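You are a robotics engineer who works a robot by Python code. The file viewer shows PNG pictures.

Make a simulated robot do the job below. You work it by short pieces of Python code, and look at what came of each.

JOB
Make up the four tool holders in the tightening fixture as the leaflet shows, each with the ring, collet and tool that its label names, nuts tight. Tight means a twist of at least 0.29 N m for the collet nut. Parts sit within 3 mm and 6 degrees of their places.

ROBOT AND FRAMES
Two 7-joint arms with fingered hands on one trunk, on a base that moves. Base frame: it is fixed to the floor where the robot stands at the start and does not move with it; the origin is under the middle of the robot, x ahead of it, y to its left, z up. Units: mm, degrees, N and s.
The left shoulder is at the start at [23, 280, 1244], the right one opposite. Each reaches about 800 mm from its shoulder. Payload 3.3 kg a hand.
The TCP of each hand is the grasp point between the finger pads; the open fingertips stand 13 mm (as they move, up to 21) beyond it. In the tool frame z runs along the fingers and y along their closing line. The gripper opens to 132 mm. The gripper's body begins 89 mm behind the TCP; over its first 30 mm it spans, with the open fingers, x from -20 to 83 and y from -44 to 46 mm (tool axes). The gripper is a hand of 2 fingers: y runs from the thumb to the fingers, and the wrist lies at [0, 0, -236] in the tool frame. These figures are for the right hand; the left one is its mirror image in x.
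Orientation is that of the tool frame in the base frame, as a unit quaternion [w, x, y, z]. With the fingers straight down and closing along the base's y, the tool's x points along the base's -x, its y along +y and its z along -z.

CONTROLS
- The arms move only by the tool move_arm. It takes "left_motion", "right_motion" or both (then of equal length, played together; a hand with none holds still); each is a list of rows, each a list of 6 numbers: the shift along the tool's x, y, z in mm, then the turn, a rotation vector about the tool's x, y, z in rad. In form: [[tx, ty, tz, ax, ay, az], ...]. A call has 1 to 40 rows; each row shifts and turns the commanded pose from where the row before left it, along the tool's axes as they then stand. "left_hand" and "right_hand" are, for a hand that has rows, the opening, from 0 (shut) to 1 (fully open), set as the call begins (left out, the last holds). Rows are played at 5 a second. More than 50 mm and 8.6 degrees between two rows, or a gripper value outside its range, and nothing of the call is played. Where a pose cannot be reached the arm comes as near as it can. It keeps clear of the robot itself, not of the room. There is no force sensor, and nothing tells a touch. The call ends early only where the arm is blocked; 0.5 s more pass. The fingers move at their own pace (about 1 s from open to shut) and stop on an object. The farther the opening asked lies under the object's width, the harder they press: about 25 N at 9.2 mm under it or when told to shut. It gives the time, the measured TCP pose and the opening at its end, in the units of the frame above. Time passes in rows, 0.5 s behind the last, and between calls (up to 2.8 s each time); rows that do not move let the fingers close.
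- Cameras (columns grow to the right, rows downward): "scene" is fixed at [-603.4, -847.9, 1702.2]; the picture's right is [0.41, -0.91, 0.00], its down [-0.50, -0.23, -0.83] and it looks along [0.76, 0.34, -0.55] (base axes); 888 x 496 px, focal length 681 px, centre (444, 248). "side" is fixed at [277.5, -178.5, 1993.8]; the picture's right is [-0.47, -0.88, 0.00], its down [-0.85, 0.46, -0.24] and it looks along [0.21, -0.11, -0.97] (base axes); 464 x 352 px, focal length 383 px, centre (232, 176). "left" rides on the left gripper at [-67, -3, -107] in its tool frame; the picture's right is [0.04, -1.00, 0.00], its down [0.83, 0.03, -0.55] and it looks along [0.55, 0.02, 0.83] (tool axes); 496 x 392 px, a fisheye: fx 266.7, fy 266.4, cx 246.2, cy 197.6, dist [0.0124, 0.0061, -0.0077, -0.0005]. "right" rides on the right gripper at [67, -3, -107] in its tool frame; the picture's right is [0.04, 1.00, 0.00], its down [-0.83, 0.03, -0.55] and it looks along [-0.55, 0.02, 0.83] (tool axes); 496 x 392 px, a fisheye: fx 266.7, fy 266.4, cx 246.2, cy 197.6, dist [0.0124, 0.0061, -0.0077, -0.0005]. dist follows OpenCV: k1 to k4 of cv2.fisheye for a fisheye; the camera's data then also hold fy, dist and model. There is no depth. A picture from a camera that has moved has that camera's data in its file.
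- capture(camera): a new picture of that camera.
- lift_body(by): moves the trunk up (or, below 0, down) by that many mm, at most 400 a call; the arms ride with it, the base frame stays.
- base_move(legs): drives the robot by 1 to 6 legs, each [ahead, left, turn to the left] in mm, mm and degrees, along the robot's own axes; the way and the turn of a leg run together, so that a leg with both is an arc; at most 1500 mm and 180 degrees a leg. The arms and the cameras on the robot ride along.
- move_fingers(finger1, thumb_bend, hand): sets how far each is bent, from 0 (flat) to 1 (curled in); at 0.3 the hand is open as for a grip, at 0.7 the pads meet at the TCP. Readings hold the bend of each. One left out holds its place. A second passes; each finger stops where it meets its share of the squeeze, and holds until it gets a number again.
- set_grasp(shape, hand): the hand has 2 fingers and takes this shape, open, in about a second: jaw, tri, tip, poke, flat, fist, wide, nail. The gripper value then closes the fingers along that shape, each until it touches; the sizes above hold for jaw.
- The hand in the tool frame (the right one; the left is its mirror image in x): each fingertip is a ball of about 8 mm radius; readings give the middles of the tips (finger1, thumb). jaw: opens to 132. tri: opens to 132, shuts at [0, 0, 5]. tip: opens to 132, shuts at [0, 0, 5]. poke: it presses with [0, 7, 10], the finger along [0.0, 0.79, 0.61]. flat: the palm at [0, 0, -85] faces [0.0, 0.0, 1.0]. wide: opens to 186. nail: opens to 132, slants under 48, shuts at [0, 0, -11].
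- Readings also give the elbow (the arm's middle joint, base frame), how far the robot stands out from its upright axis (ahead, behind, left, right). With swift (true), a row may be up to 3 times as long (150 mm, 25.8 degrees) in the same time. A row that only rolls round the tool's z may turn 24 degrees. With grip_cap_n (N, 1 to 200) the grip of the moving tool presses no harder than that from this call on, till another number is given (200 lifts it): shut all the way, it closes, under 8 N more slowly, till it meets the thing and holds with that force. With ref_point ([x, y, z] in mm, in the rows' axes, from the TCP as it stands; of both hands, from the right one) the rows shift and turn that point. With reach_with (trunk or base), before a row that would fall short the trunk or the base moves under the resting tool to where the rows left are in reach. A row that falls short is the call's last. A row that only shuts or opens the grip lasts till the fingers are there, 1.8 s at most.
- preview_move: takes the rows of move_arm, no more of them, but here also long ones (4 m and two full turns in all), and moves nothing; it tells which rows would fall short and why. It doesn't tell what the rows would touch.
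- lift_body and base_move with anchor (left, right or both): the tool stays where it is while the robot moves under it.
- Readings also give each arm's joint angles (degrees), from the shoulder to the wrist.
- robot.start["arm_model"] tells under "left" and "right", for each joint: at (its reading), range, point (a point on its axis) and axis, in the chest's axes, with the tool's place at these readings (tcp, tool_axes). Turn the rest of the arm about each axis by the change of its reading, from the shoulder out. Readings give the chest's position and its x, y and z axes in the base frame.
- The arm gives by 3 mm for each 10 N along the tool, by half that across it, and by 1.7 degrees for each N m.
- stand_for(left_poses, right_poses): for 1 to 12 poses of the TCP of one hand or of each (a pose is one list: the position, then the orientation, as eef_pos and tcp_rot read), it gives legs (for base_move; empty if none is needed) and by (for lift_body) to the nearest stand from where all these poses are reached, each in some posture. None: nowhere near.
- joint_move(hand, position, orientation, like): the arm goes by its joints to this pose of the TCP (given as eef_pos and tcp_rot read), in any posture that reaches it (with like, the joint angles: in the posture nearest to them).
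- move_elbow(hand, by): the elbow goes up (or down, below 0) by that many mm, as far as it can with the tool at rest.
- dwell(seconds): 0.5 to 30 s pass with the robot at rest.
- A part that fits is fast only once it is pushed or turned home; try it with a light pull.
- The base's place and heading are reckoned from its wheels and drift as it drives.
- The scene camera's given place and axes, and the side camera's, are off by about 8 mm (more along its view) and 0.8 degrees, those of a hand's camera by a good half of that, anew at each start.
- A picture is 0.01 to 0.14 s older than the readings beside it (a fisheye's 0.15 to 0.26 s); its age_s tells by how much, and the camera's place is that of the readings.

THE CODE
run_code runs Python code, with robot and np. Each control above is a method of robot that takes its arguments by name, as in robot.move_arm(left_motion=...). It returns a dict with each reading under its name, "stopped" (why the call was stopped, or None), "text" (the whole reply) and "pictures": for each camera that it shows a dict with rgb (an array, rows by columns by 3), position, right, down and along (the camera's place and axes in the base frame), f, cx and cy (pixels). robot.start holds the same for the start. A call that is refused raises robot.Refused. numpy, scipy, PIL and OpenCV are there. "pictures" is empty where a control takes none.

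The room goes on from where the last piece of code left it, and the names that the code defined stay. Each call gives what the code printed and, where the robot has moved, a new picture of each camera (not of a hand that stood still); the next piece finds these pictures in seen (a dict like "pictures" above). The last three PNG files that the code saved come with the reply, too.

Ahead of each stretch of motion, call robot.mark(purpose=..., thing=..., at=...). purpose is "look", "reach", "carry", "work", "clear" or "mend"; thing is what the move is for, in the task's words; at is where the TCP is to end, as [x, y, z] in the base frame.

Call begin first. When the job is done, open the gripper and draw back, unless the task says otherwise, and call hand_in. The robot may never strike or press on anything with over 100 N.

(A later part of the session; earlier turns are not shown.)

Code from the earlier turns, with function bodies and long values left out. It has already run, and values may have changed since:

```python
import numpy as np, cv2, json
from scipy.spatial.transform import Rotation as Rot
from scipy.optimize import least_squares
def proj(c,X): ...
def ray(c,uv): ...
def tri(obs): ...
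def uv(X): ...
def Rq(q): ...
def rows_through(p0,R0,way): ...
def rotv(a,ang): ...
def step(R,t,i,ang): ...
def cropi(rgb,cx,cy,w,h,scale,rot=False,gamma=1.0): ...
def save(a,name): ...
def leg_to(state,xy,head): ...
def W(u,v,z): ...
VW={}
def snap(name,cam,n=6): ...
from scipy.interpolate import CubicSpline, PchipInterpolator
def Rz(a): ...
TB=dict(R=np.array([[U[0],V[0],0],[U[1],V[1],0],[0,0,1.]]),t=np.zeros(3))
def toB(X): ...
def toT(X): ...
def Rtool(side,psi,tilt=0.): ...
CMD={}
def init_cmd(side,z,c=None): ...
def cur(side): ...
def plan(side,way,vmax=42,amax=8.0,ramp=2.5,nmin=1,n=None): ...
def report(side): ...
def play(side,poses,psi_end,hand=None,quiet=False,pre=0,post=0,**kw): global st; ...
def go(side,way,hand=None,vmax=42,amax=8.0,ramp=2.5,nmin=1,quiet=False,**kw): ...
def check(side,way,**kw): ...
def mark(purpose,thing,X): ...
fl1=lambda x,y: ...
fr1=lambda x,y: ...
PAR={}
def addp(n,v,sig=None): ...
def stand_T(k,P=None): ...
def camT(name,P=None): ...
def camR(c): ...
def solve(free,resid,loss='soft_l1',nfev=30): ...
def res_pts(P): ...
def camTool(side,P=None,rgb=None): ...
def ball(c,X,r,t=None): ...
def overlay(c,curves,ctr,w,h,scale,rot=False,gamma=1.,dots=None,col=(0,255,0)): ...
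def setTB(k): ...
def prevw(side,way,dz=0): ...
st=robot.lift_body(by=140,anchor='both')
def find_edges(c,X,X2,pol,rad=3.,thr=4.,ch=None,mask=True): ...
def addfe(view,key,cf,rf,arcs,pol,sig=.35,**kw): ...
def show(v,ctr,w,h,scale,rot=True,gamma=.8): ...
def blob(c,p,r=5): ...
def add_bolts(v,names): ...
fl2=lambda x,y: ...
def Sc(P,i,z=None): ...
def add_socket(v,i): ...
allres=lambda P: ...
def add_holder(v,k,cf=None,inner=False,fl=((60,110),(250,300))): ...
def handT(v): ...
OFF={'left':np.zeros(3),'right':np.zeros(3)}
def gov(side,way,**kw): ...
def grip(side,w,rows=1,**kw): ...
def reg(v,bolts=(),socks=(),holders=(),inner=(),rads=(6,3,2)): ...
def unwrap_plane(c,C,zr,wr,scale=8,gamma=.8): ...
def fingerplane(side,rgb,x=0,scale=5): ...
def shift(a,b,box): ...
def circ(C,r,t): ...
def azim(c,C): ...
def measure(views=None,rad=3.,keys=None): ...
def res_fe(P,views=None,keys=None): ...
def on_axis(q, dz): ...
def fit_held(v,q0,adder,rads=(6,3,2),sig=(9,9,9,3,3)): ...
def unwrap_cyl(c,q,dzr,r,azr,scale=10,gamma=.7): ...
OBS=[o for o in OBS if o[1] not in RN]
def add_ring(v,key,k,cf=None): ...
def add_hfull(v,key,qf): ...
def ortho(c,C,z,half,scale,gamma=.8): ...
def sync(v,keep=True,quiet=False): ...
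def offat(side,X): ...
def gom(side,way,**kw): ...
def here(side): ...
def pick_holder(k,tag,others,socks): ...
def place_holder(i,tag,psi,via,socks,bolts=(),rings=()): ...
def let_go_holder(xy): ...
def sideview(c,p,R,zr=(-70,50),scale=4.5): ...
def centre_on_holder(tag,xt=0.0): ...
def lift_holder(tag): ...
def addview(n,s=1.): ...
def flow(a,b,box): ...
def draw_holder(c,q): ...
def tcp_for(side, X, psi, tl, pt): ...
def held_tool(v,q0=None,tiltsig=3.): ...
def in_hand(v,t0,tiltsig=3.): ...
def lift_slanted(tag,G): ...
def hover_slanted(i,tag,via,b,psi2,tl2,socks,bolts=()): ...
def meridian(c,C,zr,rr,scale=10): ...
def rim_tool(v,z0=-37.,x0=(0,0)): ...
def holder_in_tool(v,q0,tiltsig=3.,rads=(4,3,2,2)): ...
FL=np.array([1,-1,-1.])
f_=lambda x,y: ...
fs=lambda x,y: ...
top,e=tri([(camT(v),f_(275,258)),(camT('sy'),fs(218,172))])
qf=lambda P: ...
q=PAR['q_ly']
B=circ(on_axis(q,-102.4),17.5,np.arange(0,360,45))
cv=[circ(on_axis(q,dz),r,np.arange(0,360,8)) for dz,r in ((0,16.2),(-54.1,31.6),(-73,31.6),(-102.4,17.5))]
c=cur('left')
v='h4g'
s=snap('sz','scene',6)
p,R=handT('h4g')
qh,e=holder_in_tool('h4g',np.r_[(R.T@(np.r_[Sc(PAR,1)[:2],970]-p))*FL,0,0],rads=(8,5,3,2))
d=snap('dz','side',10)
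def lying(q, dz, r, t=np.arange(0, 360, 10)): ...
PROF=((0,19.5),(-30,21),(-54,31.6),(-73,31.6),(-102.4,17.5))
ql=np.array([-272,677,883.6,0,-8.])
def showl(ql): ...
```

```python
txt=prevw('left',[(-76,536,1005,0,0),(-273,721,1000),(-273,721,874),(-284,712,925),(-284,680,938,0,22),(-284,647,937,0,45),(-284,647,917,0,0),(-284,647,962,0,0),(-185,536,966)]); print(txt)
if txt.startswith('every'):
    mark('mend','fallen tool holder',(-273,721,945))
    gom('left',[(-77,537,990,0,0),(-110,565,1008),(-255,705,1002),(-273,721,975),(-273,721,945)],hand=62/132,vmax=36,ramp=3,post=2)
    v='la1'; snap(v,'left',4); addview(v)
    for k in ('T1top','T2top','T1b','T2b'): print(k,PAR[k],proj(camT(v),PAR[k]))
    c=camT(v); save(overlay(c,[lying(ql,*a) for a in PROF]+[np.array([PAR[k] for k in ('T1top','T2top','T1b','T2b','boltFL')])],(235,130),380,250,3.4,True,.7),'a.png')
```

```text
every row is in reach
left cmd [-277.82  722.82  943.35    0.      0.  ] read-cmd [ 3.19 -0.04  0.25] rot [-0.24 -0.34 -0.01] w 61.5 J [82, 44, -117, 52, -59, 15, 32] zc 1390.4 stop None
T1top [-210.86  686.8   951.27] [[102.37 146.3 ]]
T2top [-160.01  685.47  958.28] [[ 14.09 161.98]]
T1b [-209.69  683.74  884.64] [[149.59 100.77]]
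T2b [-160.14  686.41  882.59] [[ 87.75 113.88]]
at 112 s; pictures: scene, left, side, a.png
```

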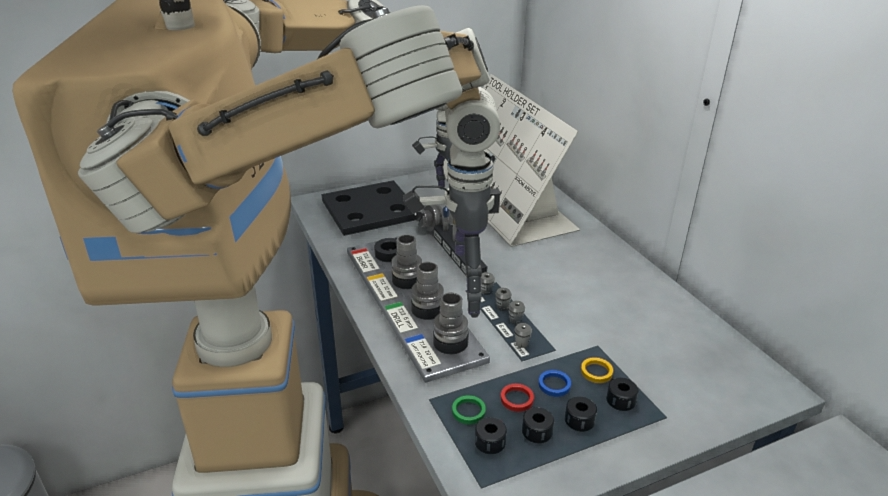

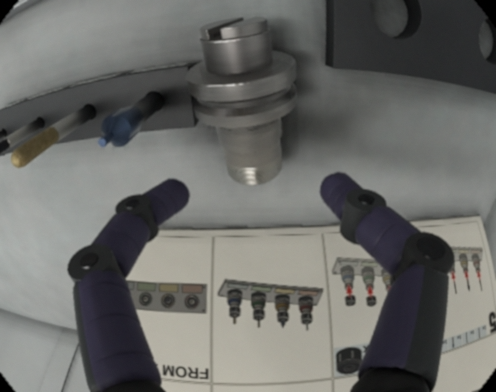

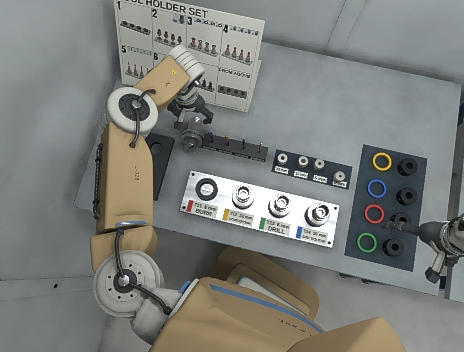

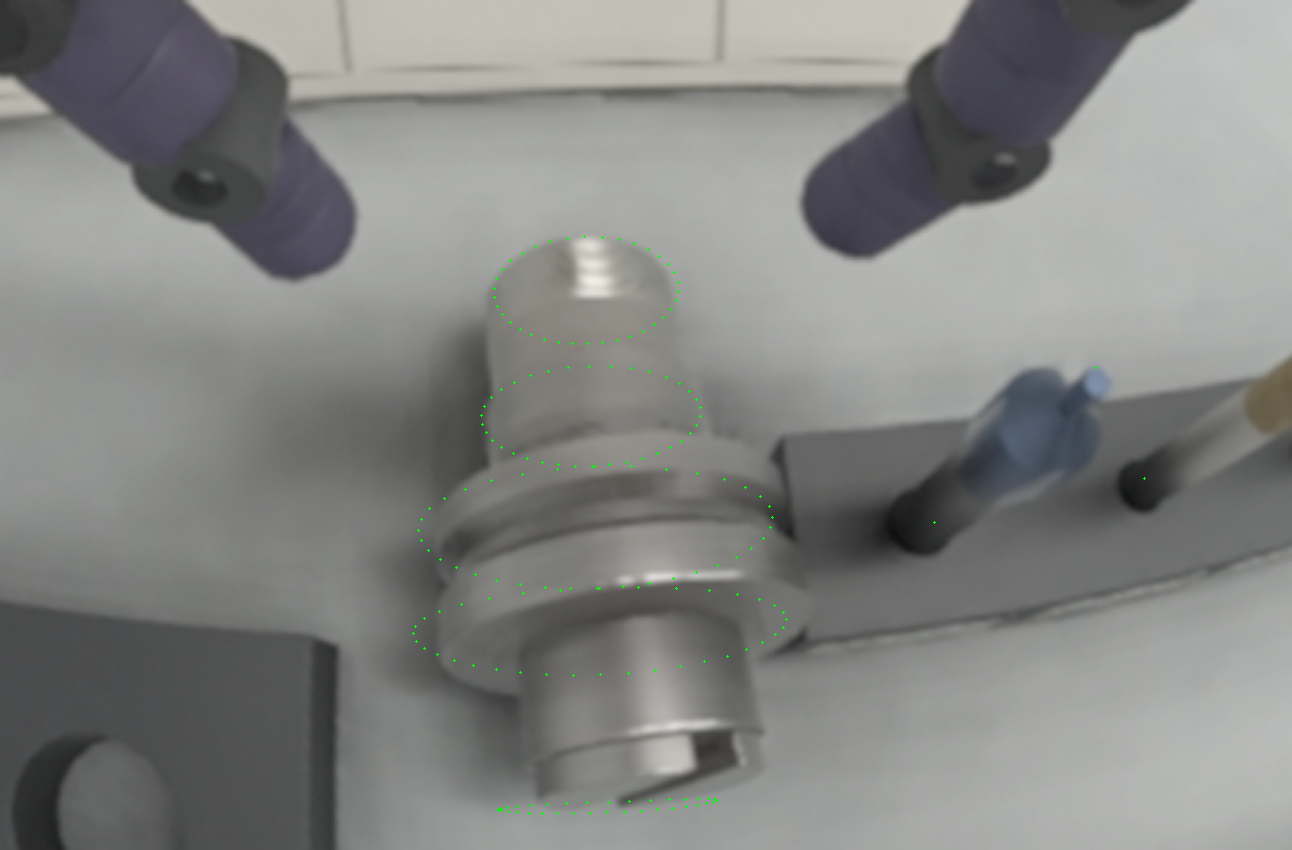

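```python
v='la1'; fz=lambda x,y:(425-x/3.4-.5,255-y/3.4-.5)
OBS+= [(v,'T1top',fz(1097,383)),(v,'T2b',fz(1145,483))]
addp('hx',[0]); 
addfe(v,'Hhole',lambda P:np.r_[P['xH_fr'],870.2],lambda P:20.,[(100,260)],+1,thr=4)
for rad in (5,3): measure([v],rad); solve(['v_'+v],lambda P:np.r_[res_fe(P,[v]),((proj(camT(v,P),[P['T1top'],P['T2b']])-[fz(1097,383),fz(1145,483)])/1.5).ravel()])
PAR.pop('hx'); sync(v,keep=False); c=camT(v); ch=camT('h4d'); cs=camT('dz')
def sil(c,q,dz,r,pts):   # distance of picked outline points to a projected circle
    P_=proj(c,lying(q,dz,r,np.arange(0,360,1.))); return [np.min(np.linalg.norm(P_-p,axis=1)) for p in pts]
ctr=proj(ch,np.array([-272,677,883.6])+[0,12,0])[0]; ctr[0]=max(ctr[0],55); hx0,hy0=int(round(ctr[0]-55)),int(round(ctr[1]-65)); fh=lambda x,y:(hx0+110-x/4-.5,hy0+130-y/4-.5)
def f(q):
    return np.r_[sil(c,q,-1.5,19.8,[fz(588,237),fz(510,258),fz(660,255),fz(487,300)]),
     sil(c,q,-73.5,31.4,[fz(440,640),fz(470,683),fz(812,605),fz(650,588),fz(500,612)]),
     sil(c,q,-54,31.4,[fz(650,432),fz(500,462),fz(755,448)]),
     sil(c,q,-102.4,17.5,[fz(540,797),fz(762,768)]),
     sil(ch,q,-54,31.4,[fh(290,153),fh(143,295),fh(200,200)]),sil(ch,q,-73.5,31.4,[fh(215,408),fh(378,240)]),sil(ch,q,-1.5,19.8,[fh(160,77)]),
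     (q[2]-852.2-31.5*np.cos(np.radians(q[4]))-9.5*abs(np.sin(np.radians(q[4]))))/.7]
r_=least_squares(f,[-269,676,884.5,4,-10],loss='soft_l1'); ql=r_.x; print(ql,r_.fun)
ax=Rz(ql[3])@np.array([0,np.cos(np.radians(ql[4])),np.sin(np.radians(ql[4]))]); gp=ql[:3]+ax*44.6; print('grip point',gp,'nose end',ql[:3]+ax*63.6)
save(np.hstack([overlay(c,[lying(ql,*a) for a in PROF],(245,110),150,190,3,True,.7),overlay(ch,[lying(ql,*a) for a in PROF],ctr,110,142,4,True,.7)[:568].repeat(1,0) if False else cv2.resize(overlay(ch,[lying(ql,*a) for a in PROF],ctr,110,142,4,True,.7),(440,570))]),'a.png')
```

```text
sync la1 hand [-271.78  720.2   942.58] OFF [ 6.04 -2.62 -0.77] rot [-0.26 -0.54  0.08]
[-267.41  680.52  884.67    4.83  -11.5 ] [ 0.5   0.68  0.81  0.13  0.11  5.46  2.35  9.5   6.83  1.34  1.38  1.25  0.95  0.3   0.26  1.09  0.81  1.7   0.99  0.66 -0.41]
grip point [-271.09  724.07  875.78] nose end [-272.66  742.62  872.  ]
at 112 s; pictures: a.png
```

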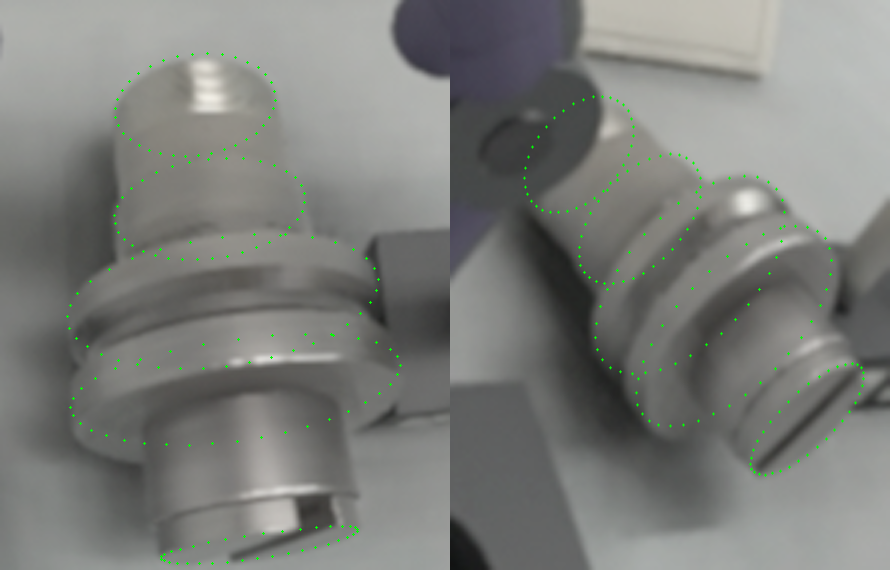

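```python
OFF['left']=np.array([5.8,-2.4,0.])
mark('mend','fallen tool holder',(*gp[:2],877.5))
gov('left',[(gp[0],gp[1],905,5),(gp[0],gp[1],877.5,5)],hand=58/132,vmax=14,post=2)
v='la2'; snap(v,'left',3); addview(v)
c=camT(v); p,R=handT(v); print('hand by reading',p)
save(overlay(c,[lying(ql,*a) for a in PROF[:3]],(250,160),300,240,3,True,.7),'a.png')
```

```text
left cmd [-276.89  726.47  877.5     5.      0.  ] read-cmd [ 3.72 -0.37  2.5 ] rot [-0.11 -0.05 -0.04] w 57.4 J [70, 33, -123, 31, -50, 25, 36] zc 1389.4 stop None
hand by reading [-272.23  723.46  878.22]
at 115 s; pictures: scene, left, side, a.png
```

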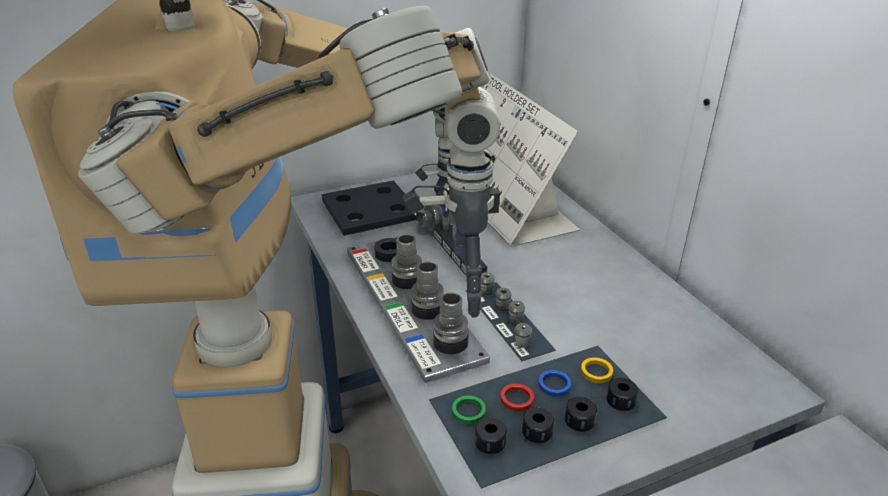

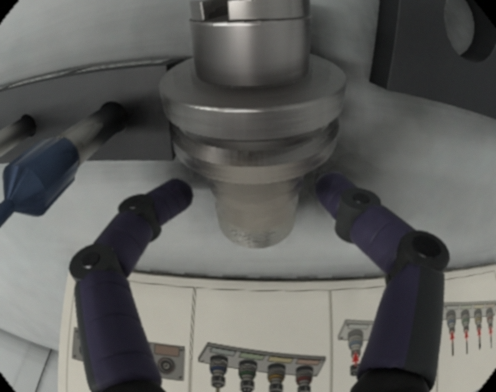

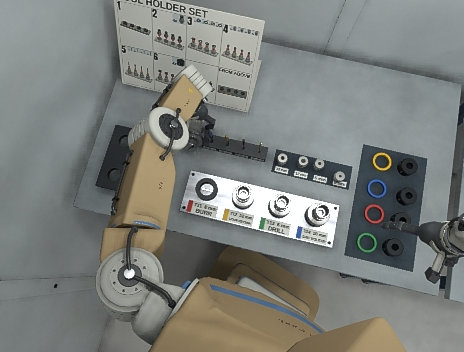

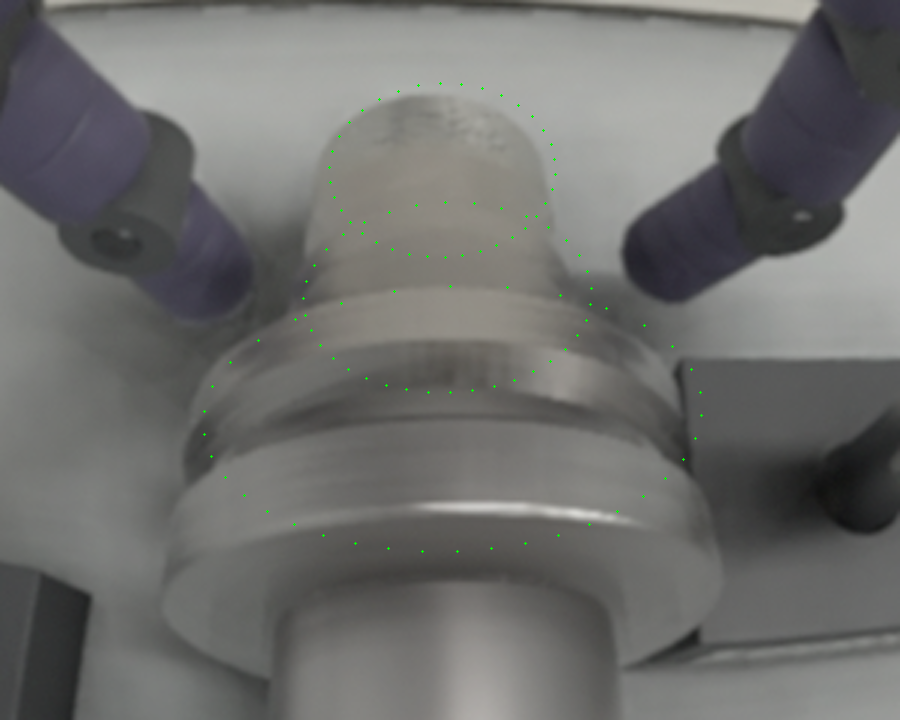

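```python
c=cur('left'); go('left',[c[:3]+[-.8,0,-.7]],vmax=3,quiet=True)
grip('left',0,rows=2); print(st['left_fingertips']); snap('u0','left',2)
gov('left',[(-275,722,897,5)],vmax=5,post=1); print(st['left_fingertips']); snap('u1','left',2)
if 33<st['left_width']<38:
    gov('left',[(-283,714,924,4)],vmax=6,post=1); print(st['left_fingertips']); snap('u2','left',2)
    save(np.hstack([cropi(VW[n]['rgb'],250,150,220,300,2,True,.7) for n in ('u0','u1','u2')]),'a.png')
```

```text
left cmd [-277.69  726.47  876.8     5.      0.  ] read-cmd [ 4.01 -0.56  2.8 ] rot [-0.11 -0.05 -0.04] w 34.9 J [70, 33, -123, 31, -49, 25, 36] zc 1389.4 stop None
[[0.3, 25.0, 3.5], [-0.2, -23.8, 4.9]]
left cmd [-280.8  724.4  897.     5.     0. ] read-cmd [2.44 0.14 3.8 ] rot [-0.2   0.16 -0.04] w 23.6 J [74, 38, -120, 40, -53, 20, 35] zc 1389.4 stop None
[[-0.1, 16.6, 3.7], [-0.2, -14.2, 1.7]]
at 119 s; pictures: scene, left, side
```

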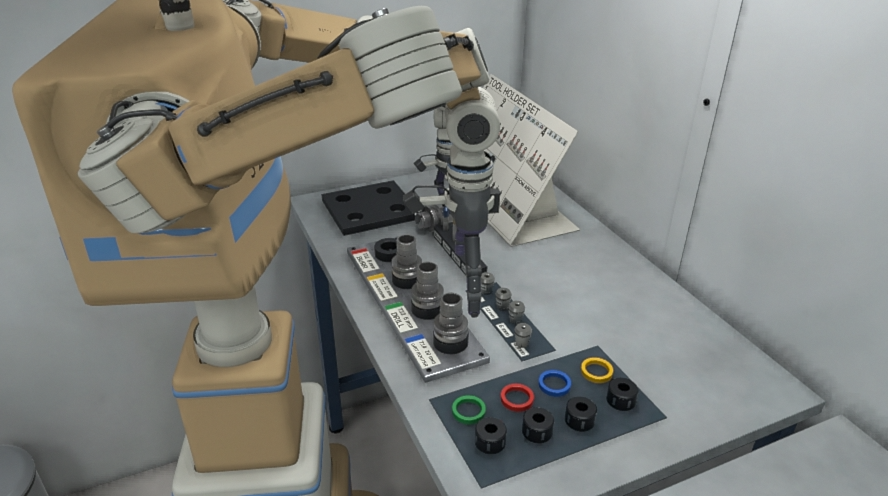

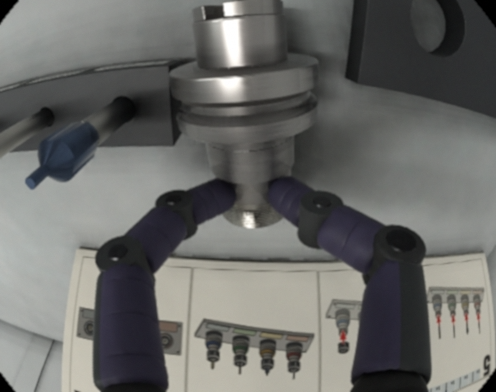

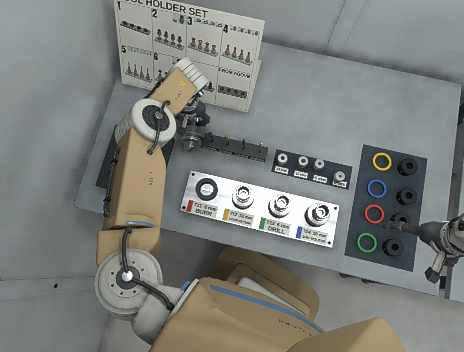

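```python
snap('u3','left',3)
save(np.hstack([cropi(VW[n]['rgb'],250,140,220,280,2,True,.7) for n in ('u0','u1','u3')]),'a.png')
save(np.hstack([fingerplane('left',VW[v]['rgb'],0,4.3)[130:] for v in ('u0','u3')]),'b.png')
```

```text
at 119 s; pictures: a.png, b.png
```

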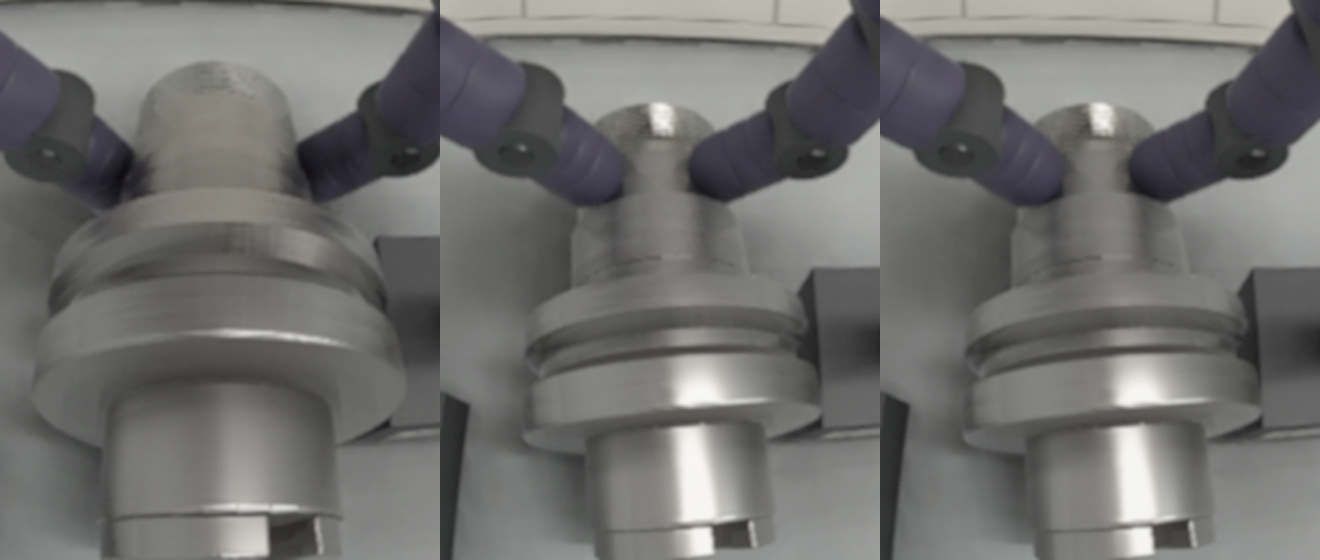

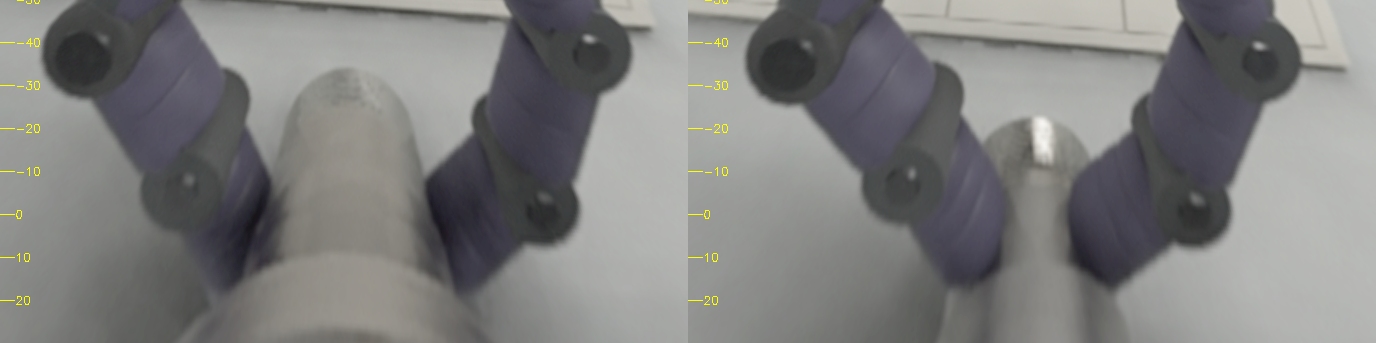

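```python
mark('mend','fallen tool holder',(-272,721.5,871))
OFF['left']=np.array([5.6,-2.6,.6])
c=cur('left')
go('left',[c[:3]+[1.5,0,2]],hand=58/132,vmax=3,post=1,quiet=True)
gov('left',[(-271.8,721.5,890,5),(-271.8,721.5,870.5,5)],vmax=9,post=1)
grip('left',0,rows=4); print(st['left_fingertips'],st['left_bend']); snap('u4','left',3)
s=snap('su4','scene',5); s['cam']='sc'; s['stand']=0
save(np.hstack([cropi(VW['u4']['rgb'],250,150,240,300,2,True,.7),cropi(s['rgb'],435,205,75,75,8,False,.7)]),'a.png')
```

```text
left cmd [-277.4  724.1  869.9    5.     0. ] read-cmd [ 3.67 -0.52  3.6 ] rot [-0.32 -0.14 -0.04] w 58.2 J [69, 32, -123, 29, -49, 26, 35] zc 1389.4 stop None
left cmd [-277.4  724.1  869.9    5.     0. ] read-cmd [ 2.4  -0.31  1.8 ] rot [-0.32 -0.14 -0.04] w 11.6 J [68, 32, -123, 28, -49, 26, 35] zc 1389.3 stop None
[[-0.2, 7.7, 2.3], [-0.1, -11.1, 2.8]] [0.71, 0.67]
at 125 s; pictures: scene, left, side, a.png
```

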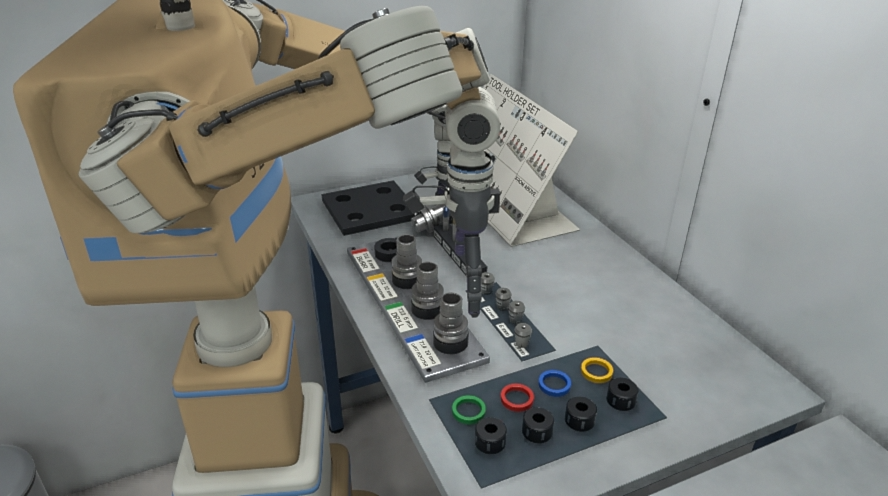

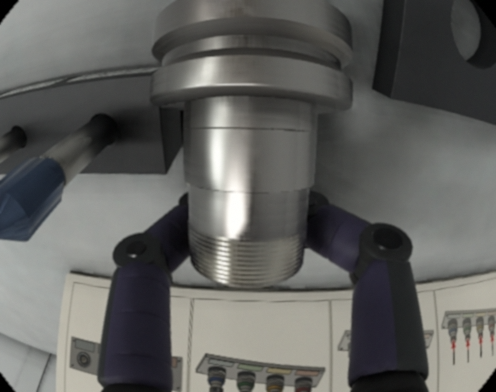

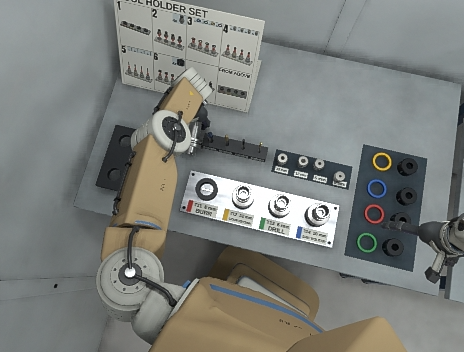

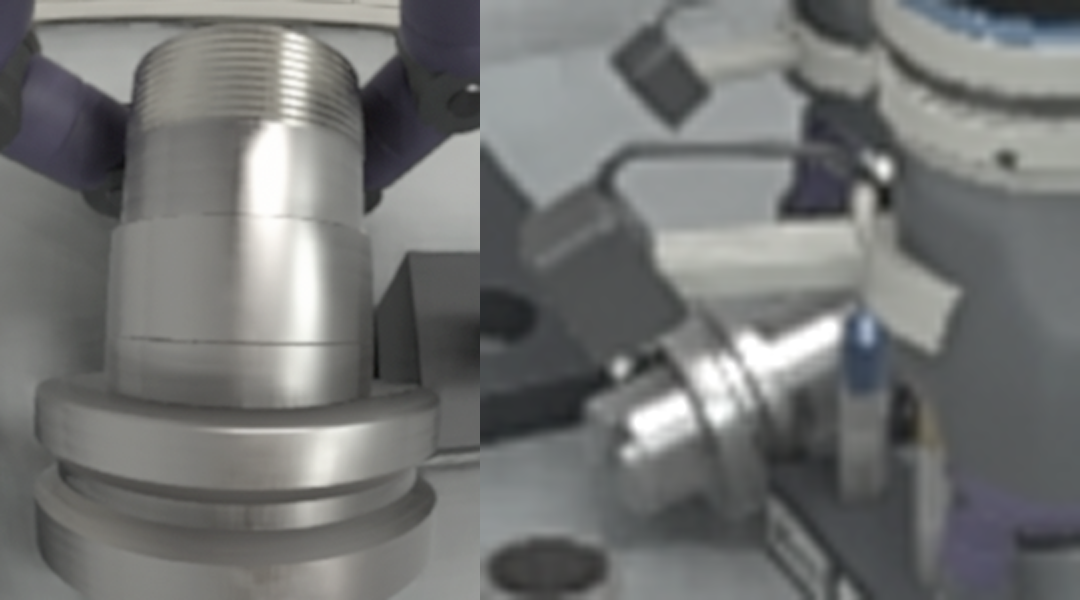

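```python
v='u4'; addview(v); fu=lambda x,y:(370-x/2-.5,300-y/2-.5)
addfe(v,'Hhole',lambda P:np.r_[P['xH_fr'],870.2],lambda P:20.,[(100,260)],+1,thr=4)
measure([v],4); solve(['v_'+v],lambda P:res_fe(P,[v])); sync(v,keep=False); c=camT(v); cs=camT('su4'); fs=lambda x,y:(398+(x-480)/8-.5,168+y/8-.5)
def f(q):
    return np.r_[sil(c,q,-1.5,19.8,[fu(248,24),fu(150,55),fu(345,55)]),sil(c,q,-30.3,20.6,[fu(240,215),fu(115,230),fu(368,228)]),
      sil(c,q,-55.5,31.5,[fu(237,425),fu(37,395),fu(438,400)]),
      (q[2]-852.2-31.5*np.cos(np.radians(q[4]))-14*abs(np.sin(np.radians(q[4]))))/.5]
r_=least_squares(f,[-267,665,886,5,20],loss='soft_l1'); ql=r_.x; print(ql,r_.fun)
p,R=handT(v); ax=Rz(ql[3])@np.array([0,np.cos(np.radians(ql[4])),np.sin(np.radians(ql[4]))])
at=R.T@ax; gt=R.T@(ql[:3]-p); s_=-gt[0]/at[0]; print('axis crosses finger plane at',gt+s_*at,'dz',s_-63.6,'axis in tool',at)
bot=ql[:3]-38.8*ax; up=np.cross(Rz(ql[3])@[1,0,0],ax); print('shank edge',bot-17.8*up)
save(np.hstack([overlay(c,[lying(ql,*a) for a in ((-1.5,19.8),(-30.3,20.6),(-55.5,31.5))],(250,150),240,300,1.6,True,.7),overlay(cs,[lying(ql,*a) for a in ((-55.5,31.5),(-77.5,31.5),(-102.4,17.8))],(430,215),60,60,8,False,.7)]),'a.png')
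```

```text
sync u4 hand [-271.66  721.17  869.91] OFF [ 5.74 -2.93  0.01] rot [-0.33 -0.11 -0.18]
[-267.03  664.89  886.57    1.21   16.47] [0.32 0.29 0.32 2.5  1.91 2.02 0.84 1.13 0.57 0.39]
axis crosses finger plane at [  0.     3.5  -33.44] dz -4.394023637150099 axis in tool [ 0.96  0.06 -0.29]
shank edge [-266.36  632.74  858.5 ]
at 125 s; pictures: a.png
```

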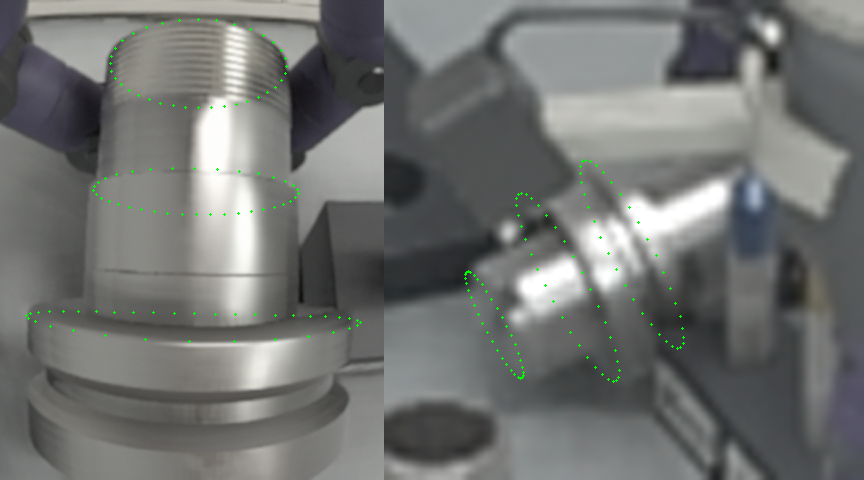

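```python
def axdir(q): return Rz(q[3])@np.array([0,np.cos(np.radians(q[4])),np.sin(np.radians(q[4]))])
def silr(c,q,r,pts):
    d=ray(c,pts); n=np.cross(d,axdir(q)); n/=np.linalg.norm(n,axis=1)[:,None]; return (np.abs(n@(q[:3]-c['position']))-r)*3
def f(q):
    return np.r_[sil(c,q,-1.2,19.5,[fu(248,24)]),sil(c,q,-30.3,20.6,[fu(240,215)]),sil(c,q,-55.5,31.5,[fu(237,425)]),
      silr(c,q,20,[fu(128,140),fu(365,140),fu(122,210),fu(364,210)]),silr(c,q,21,[fu(109,300),fu(373,300),fu(107,350)]),silr(c,q,31.5,[fu(35,420),fu(439,420),fu(35,520),fu(437,520)]),
      (q[2]-852.2-31.5*np.cos(np.radians(q[4]))-13*abs(np.sin(np.radians(q[4]))))/1.]
r_=least_squares(f,ql,loss='soft_l1'); ql=r_.x; print(ql,r_.fun)
ax=axdir(ql); at=R.T@ax; gt=R.T@(ql[:3]-p); s_=-gt[0]/at[0]; print('axis crosses finger plane at',gt+s_*at,'dz',s_-63.6,'axis in tool',at)
bot=ql[:3]-38.8*ax; up=np.cross(Rz(ql[3])@[1,0,0],ax); print('shank edge',bot-17.8*up,'flange edge',ql[:3]-13*ax-31.5*up)
```

```text
[-267.67  666.41  884.53    0.84   18.5 ] [ 0.19  1.64  0.74  0.46  1.89  0.16 -0.07  0.2   0.33 -0.11 -0.19 -0.94 -0.19  0.21 -1.67]
axis crosses finger plane at [  0.     3.26 -33.09] dz -5.3577817827299725 axis in tool [ 0.94  0.07 -0.32]
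shank edge [-267.21  635.27  855.33] flange edge [-267.63  664.08  850.53]
at 125 s; pictures: none, as the robot has not moved
```

```python
def cradle_pose(P,head,al,gam,roll,pt=(0,1.5,-33)):
    a=Rz(head)@np.array([0,np.cos(np.radians(al)),np.sin(np.radians(al))])
    R=Rot.from_rotvec(a*np.radians(roll)).as_matrix()@Rtool('left',head,al-(90-gam)); return np.array(P)-R@np.array(pt,float),R
def ring_pt(E,head,al,dz):
    a=Rz(head)@np.array([0,np.cos(np.radians(al)),np.sin(np.radians(al))]); up=np.cross(Rz(head)@[1,0,0],a); return np.array(E)+(102.4+dz)*a+17.8*up
SPH=[(0,50,-38,13),(0,-50,-38,13),(0,31,-8,11),(0,-31,-8,11),(0,41,-23,12),(0,-41,-23,12),(0,40,-62,14),(0,-40,-62,14),(0,11,3,10),(0,-11,3,10),(0,0,-115,44),(-70,0,-112,26),(-55,0,-145,18),(0,0,-236,62)]
def dbox(p,lo,hi): return np.linalg.norm(np.maximum(0,np.maximum(np.array(lo)-p,p-np.array(hi))))
def clear(p,R):
    out={}
    for x,y,z,r in SPH:
        s=p+R@[x,y,z]
        for n,d in (('T1',dbox(s,(-210,685,880),(-210,685,936))-8.5),('T1tip',dbox(s,(-210,686,930),(-210,686,950))-2.5),('rack',dbox(s,(-236,664,850),(-35,705,885))),('tray',dbox(s,(-520,465,850),(-320,676,870.5))),('table',s[2]-852.3),('plate',dbox(s,(-249,458,850),(210,584,868))),('S1',dbox(s,(-185,536,860),(-185,536,870))-38)):
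            out[n]=min(out.get(n,999),d-r)
    return out
E=np.array([-267.3,635,852.3]); P0=np.array([-268.4,721,903.])
keys=[np.r_[P0,5,18.5,71.5,0],np.r_[-277,720,906,8,21,72,-38],np.r_[ring_pt(E,11,32,-27),11,32,72,-42]]
arc=[np.r_[ring_pt(E,11,al,-27),11,al,72-(al-32)/58*10,-42] for al in (32,45,60,75,90)]
def path(keys,n):
    K=np.array(keys); f=PchipInterpolator(np.arange(len(K)),K); s=(1-np.cos(np.pi*np.arange(1,n+1)/n))/2*.5+.5*np.arange(1,n+1)/n
    return [cradle_pose(k[:3],*k[3:]) for k in f(s*(len(K)-1))]
PA=path(keys,18); PB=path(arc,22)
for nm,Pp in (('A',PA),('B',PB)):
    cl=[clear(*a) for a in Pp]; print(nm,{k:round(min(c_[k] for c_ in cl),1) for k in cl[0]})
def poses_cmd(side,Pp): return [(toB(p-OFF[side]),TB['R']@R) for p,R in Pp]
rows=rows_through(*CMD['left'],poses_cmd('left',PA+PB)); print(np.round(rows[0],3),np.abs(np.array(rows))[:,:3].max(),np.degrees(np.linalg.norm(np.array(rows)[:,3:],axis=1).max()))
print(robot.preview_move(left_motion=rows)['text'].split('\n')[0],PB[-1][0])
```

```text
A {'T1': np.float64(9.7), 'T1tip': np.float64(16.7), 'rack': np.float64(2.1), 'tray': np.float64(11.8), 'table': np.float64(3.8), 'plate': np.float64(86.5), 'S1': np.float64(111.5)}
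B {'T1': np.float64(8.6), 'T1tip': np.float64(16.3), 'rack': np.float64(2.4), 'tray': np.float64(6.5), 'table': np.float64(8.0), 'plate': np.float64(46.8), 'S1': np.float64(38.2)}
[-0.34  2.84 -0.29 -0.06  0.    0.02] 3.6773959918172974 5.280652515594664
left hand would fall short: row 7 (row 7: the arm is stretched; short by 1.0 mm and 3.0 degrees; another posture of the arm reaches the last pose; with reach_with the robot looks for a place from which the rows are in reach) [-250.18  643.28  912.21]
at 125 s; pictures: scene, side
```

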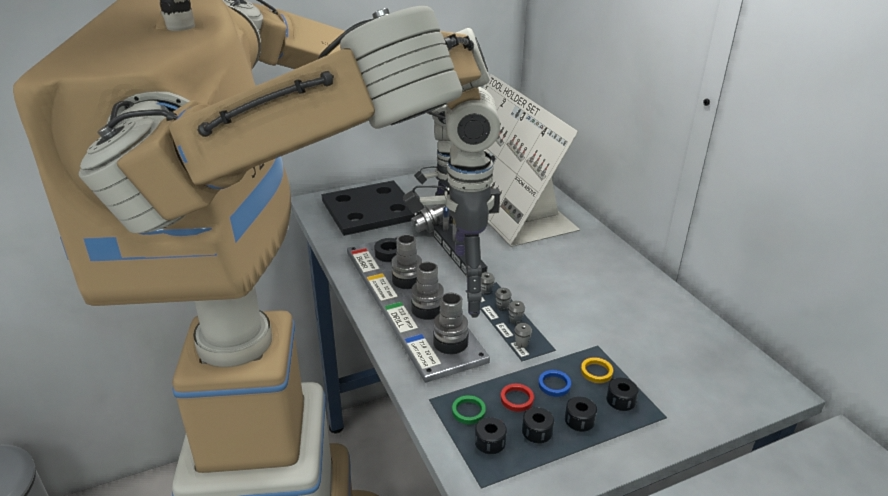

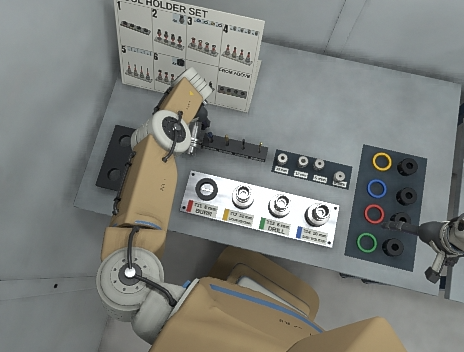

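```python
c=here('left'); P0=c[:3]+Rtool('left',5,0)@[0,1.5,-33]
keys=[np.r_[P0,5,18.5,71.5,0],np.r_[-280,718,908,10,23,80,-34],np.r_[ring_pt(E,14,34,-26),14,34,76,-38]]
arc=[np.r_[ring_pt(E,14,al,-26),14,al,76-(al-34)/56*14,-38] for al in (34,48,62,76,90)]
PA=path(keys,18); PB=path(arc,22)
for nm,Pp in (('A',PA),('B',PB)):
    cl=[clear(*a) for a in Pp]; print(nm,{k:round(float(min(c_[k] for c_ in cl)),1) for k in cl[0]})
txt=robot.preview_move(left_motion=rows_through(*CMD['left'],poses_cmd('left',PA+PB)))['text'].split('\n')[0]; print(txt)
if txt.startswith('every'):
    mark('mend','fallen tool holder',PA[-1][0])
    play('left',poses_cmd('left',PA),-10,hand=16/132,post=1); print(st['left_fingertips'])
    snap('u5','left',3); s=snap('su5','scene',5); s['cam']='sc'; s['stand']=0
    c=camTool('left',rgb=VW['u5']['rgb'])
    save(np.hstack([cropi(VW['u5']['rgb'],250,170,240,300,2,True,.7),cropi(s['rgb'],430,205,75,75,8,False,.7)]),'a.png')
```

```text
A {'T1': 10.6, 'T1tip': 16.5, 'rack': 7.2, 'tray': 10.5, 'table': 4.4, 'plate': 76.0, 'S1': 98.0}
B {'T1': 10.1, 'T1tip': 16.7, 'rack': 7.4, 'tray': 10.3, 'table': 12.3, 'plate': 41.5, 'S1': 40.4}
every row is in reach
left cmd [-269.91  701.98  883.62   -9.6    30.17] read-cmd [ 1.9  -1.08  2.68] rot [ 0.04 -0.35  0.05] w 13.9 J [42, 65, -92, 64, -6, 24, 23] zc 1389.3 stop None
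[[0.7, 10.2, 3.5], [0.0, -13.7, 3.7]]
at 129 s; pictures: scene, left, side, a.png
```

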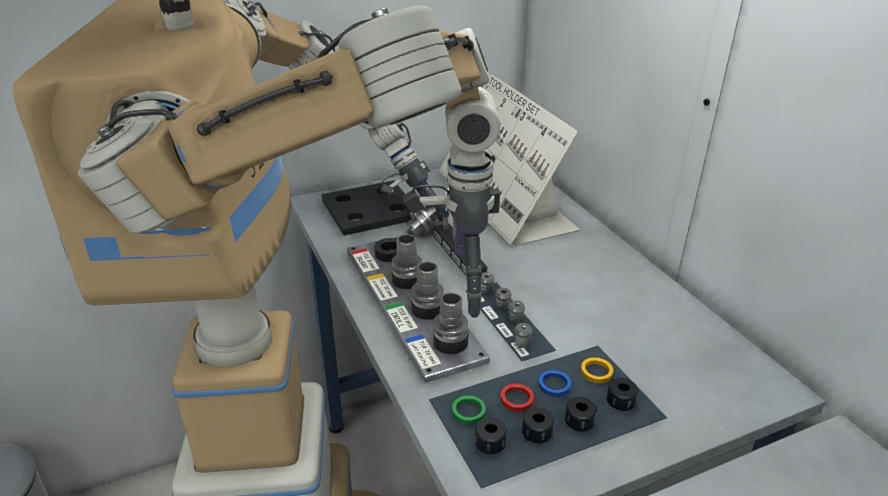

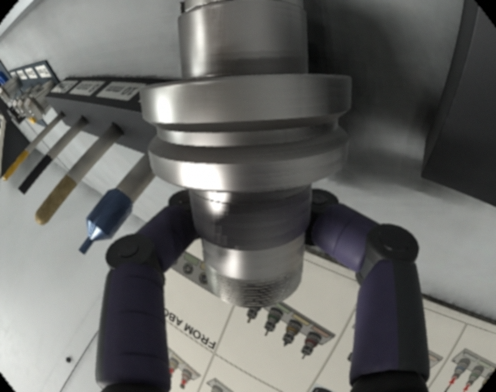

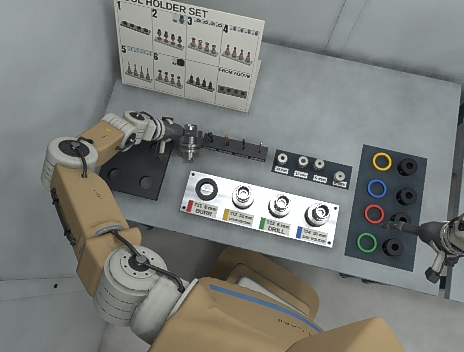

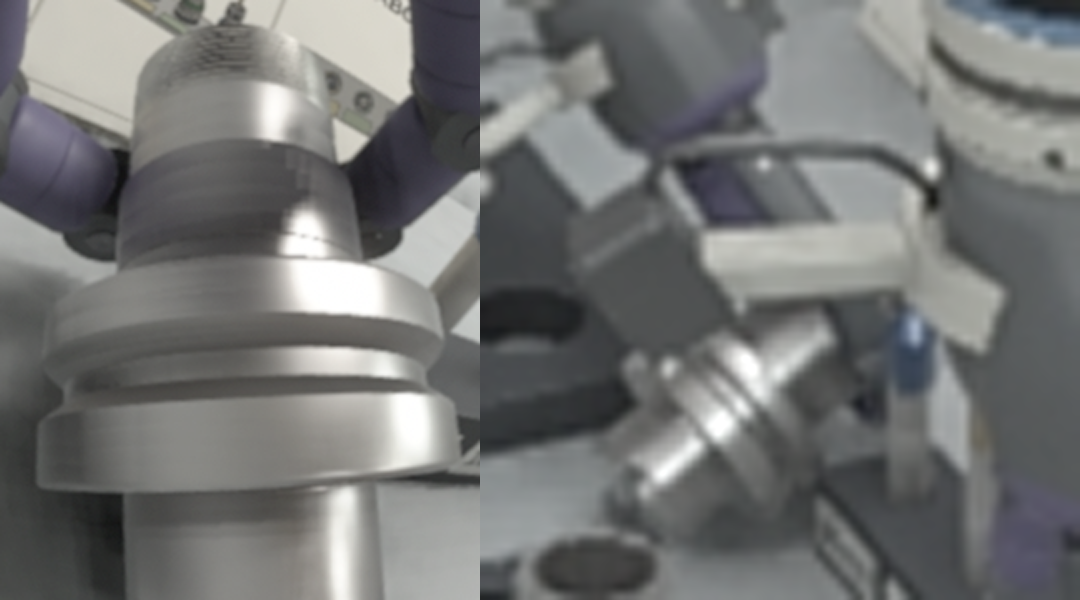

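```python
v='u5'; addview(v); c=camT(v); p,R=handT(v); fu=lambda x,y:(370-x/2-.5,320-y/2-.5); cs=camT('su5'); fs=lambda x,y:(392+(x-480)/8-.5,168+y/8-.5)
def f(q):
    return np.r_[sil(c,q,-1.2,19.5,[fu(235,27)]),sil(c,q,-30.3,20.6,[fu(235,141)]),sil(c,q,-54.5,31.3,[fu(245,258)]),sil(c,q,-77,31.3,[fu(250,486)]),
      silr(c,q,20,[fu(134,120),fu(332,120)]),silr(c,q,21,[fu(118,230),fu(357,230)]),silr(c,q,31.5,[fu(38,450),fu(459,440),fu(46,330),fu(443,325)]),
      (q[2]-38.8*np.sin(np.radians(q[4]))-17.8*np.cos(np.radians(q[4]))-852.2)/1.]
r_=least_squares(f,np.r_[ring_pt(E,14,34,-63.6),14,34],loss='soft_l1'); ql=r_.x; print(ql,r_.fun)
ax=axdir(ql); at=R.T@ax; gt=R.T@(ql[:3]-p); s_=-gt[0]/at[0]; pt=gt+s_*at; dzr=s_-63.6; print('crossing',pt,'dz',dzr,'axis in tool',at)
up=np.cross(Rz(ql[3])@[1,0,0],ax); E2=ql[:3]-38.8*ax-17.8*up; print('shank edge',E2,'hand',p,here('left'))
```

```text
[-270.63  651.99  885.17    9.     27.6 ] [ 0.39  1.28  0.92  0.46 -0.04 -0.08  0.54 -0.19 -0.33 -0.52 -0.39  0.72 -0.78]
crossing [  0.     1.08 -24.78] dz -21.805535820013723 axis in tool [ 0.99 -0.01 -0.11]
shank edge [-266.54  626.18  851.42] hand [-264.2   697.76  885.  ] [-264.17  699.05  883.63   -9.6    30.17]
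at 129 s; pictures: none, as the robot has not moved
```

```python
E=np.array([-266.5,626.2,852.3]); c=here('left'); Rn=TB['R'].T@CMD['left'][1]
arc=[np.r_[ring_pt(E,14,al,-22),14,al,g,-38] for al,g in ((36,76),(49,73),(62,70),(76,66),(89,62))]
print('present ring point',c[:3]+Rn@[0,1.5,-33],arc[0][:3])
k0=np.r_[c[:3]+Rn@[0,1.5,-33],14,34,76,-38]
PB=path([k0]+arc[1:],24); cl=[clear(*a) for a in PB]; print({k:round(float(min(c_[k] for c_ in cl)),1) for k in cl[0]})
rows=rows_through(*CMD['left'],poses_cmd('left',PB)); print(np.round(rows[0],3))
txt=robot.preview_move(left_motion=rows)['text'].split('\n')[0]; print(txt)
if txt.startswith('every'):
    mark('mend','fallen tool holder',PB[-1][0])
    play('left',poses_cmd('left',PB),-24,hand=0,post=3,grip_cap_n=7); print(st['left_fingertips'])
    snap('u6','left',3); s=snap('su6','scene',6); s['cam']='sc'; s['stand']=0
    save(np.hstack([cropi(VW['u6']['rgb'],250,170,240,300,2,True,.7),cropi(s['rgb'],420,205,75,75,8,False,.7)]),'a.png')
```

```text
present ring point [-280.21  686.8   909.78] [-279.7   679.16  913.96]
{'T1': 10.5, 'T1tip': 17.1, 'rack': 7.4, 'tray': 11.0, 'table': 12.8, 'plate': 44.2, 'S1': 39.2}
[-0.96  1.41 -1.96  0.    0.01  0.01]
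every row is in reach
left cmd [-257.72  640.18  917.08  -24.     61.21] read-cmd [ 2.51 -0.52  3.42] rot [-0.04 -0.28 -0.02] w 0.0 J [16, 67, -96, 90, 52, -10, -19] zc 1389.3 stop None
[[-0.1, 4.9, 3.7], [0.1, -8.6, 4.5]]
at 135 s; pictures: scene, left, side, a.png
```

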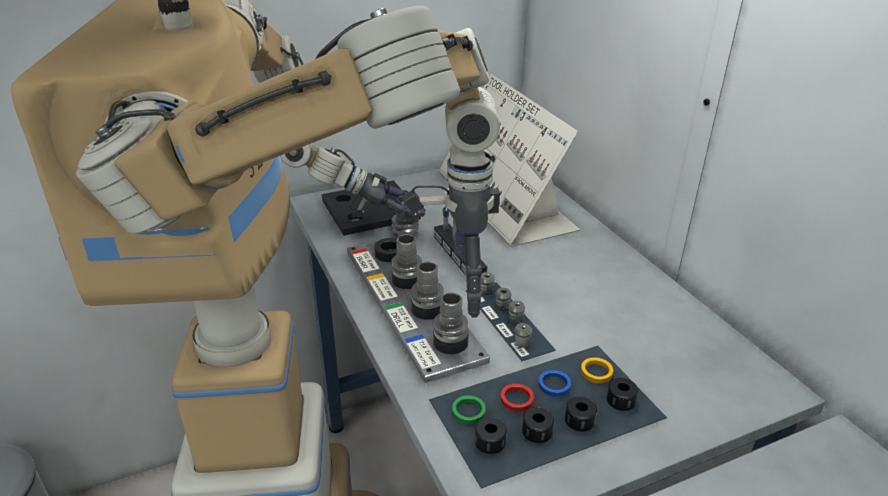

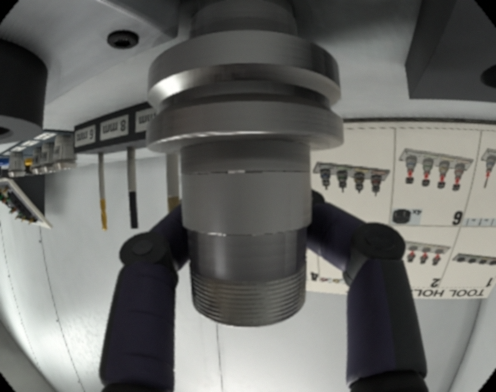

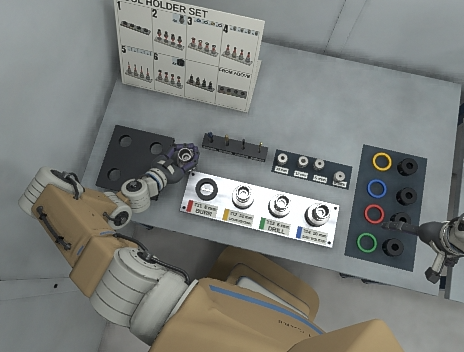

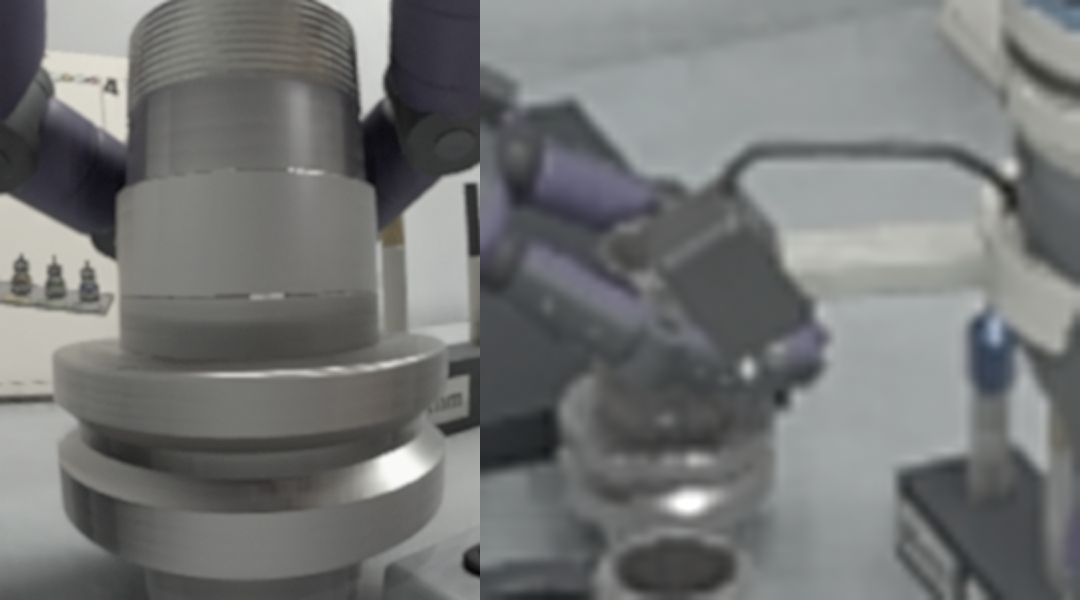

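```python
v='u6'; addview(v); add_bolts(v,('boltFL',)); solve(['v_u6'],lambda P:((proj(camT(v,P),P['boltFL'])[0]-OBS[-1][2])/.6)); OBS.pop()
c=camT(v); p,R=handT(v); fu=lambda x,y:(370-x/2-.5,320-y/2-.5)
Q=lambda x:np.r_[x[0],x[1],954.4-63.6,0,90.]
def f(x):
    q=Q(x); return np.r_[silr(c,q,20,[fu(129,120),fu(359,120)]),silr(c,q,21,[fu(117,220),fu(376,220)]),silr(c,q,31.5,[fu(54,380),fu(447,370),fu(60,480),fu(444,470)])]
r_=least_squares(f,[-268,611]); hx=r_.x; print(hx,r_.fun,'hand',p)
# heights of the lines on the near side
az=np.radians(azim(c,np.r_[hx,0]))
for nm,r,uv_ in (('ledge',20.6,(245,170)),('neck line',21,(248,296)),('flange top',31,(250,373)),('groove top',31.5,(252,438)),('groove bottom',31.5,(252,512)),('flange bottom',31.5,(252,574))):
    d=ray(c,fu(*uv_))[0]; D=np.linalg.norm(c['position'][:2]-hx)-r; print(nm,round(c['position'][2]+d[2]/np.hypot(d[0],d[1])*D-954.4,1))
s=VW['su6']; d=snap('du6','side',6); d['cam']='sd'; d['stand']=0
save(np.hstack([cropi(VW[v]['rgb'],240,45,180,90,4,True,.55),overlay(camT('du6'),[circ(np.r_[hx,954.4],16.2,np.arange(0,360,15))],(185,158),45,45,8,False,.7)]),'a.png')
```

```text
[-262.05  605.32] [-1.39 -1.52  0.61  0.67 -0.05  0.39  0.48  0.12] hand [-250.7   637.17  920.1 ]
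ledge -28.8
neck line -44.9
flange top -53.0
groove top -60.1
groove bottom -68.9
flange bottom -77.0
at 135 s; pictures: a.png
```

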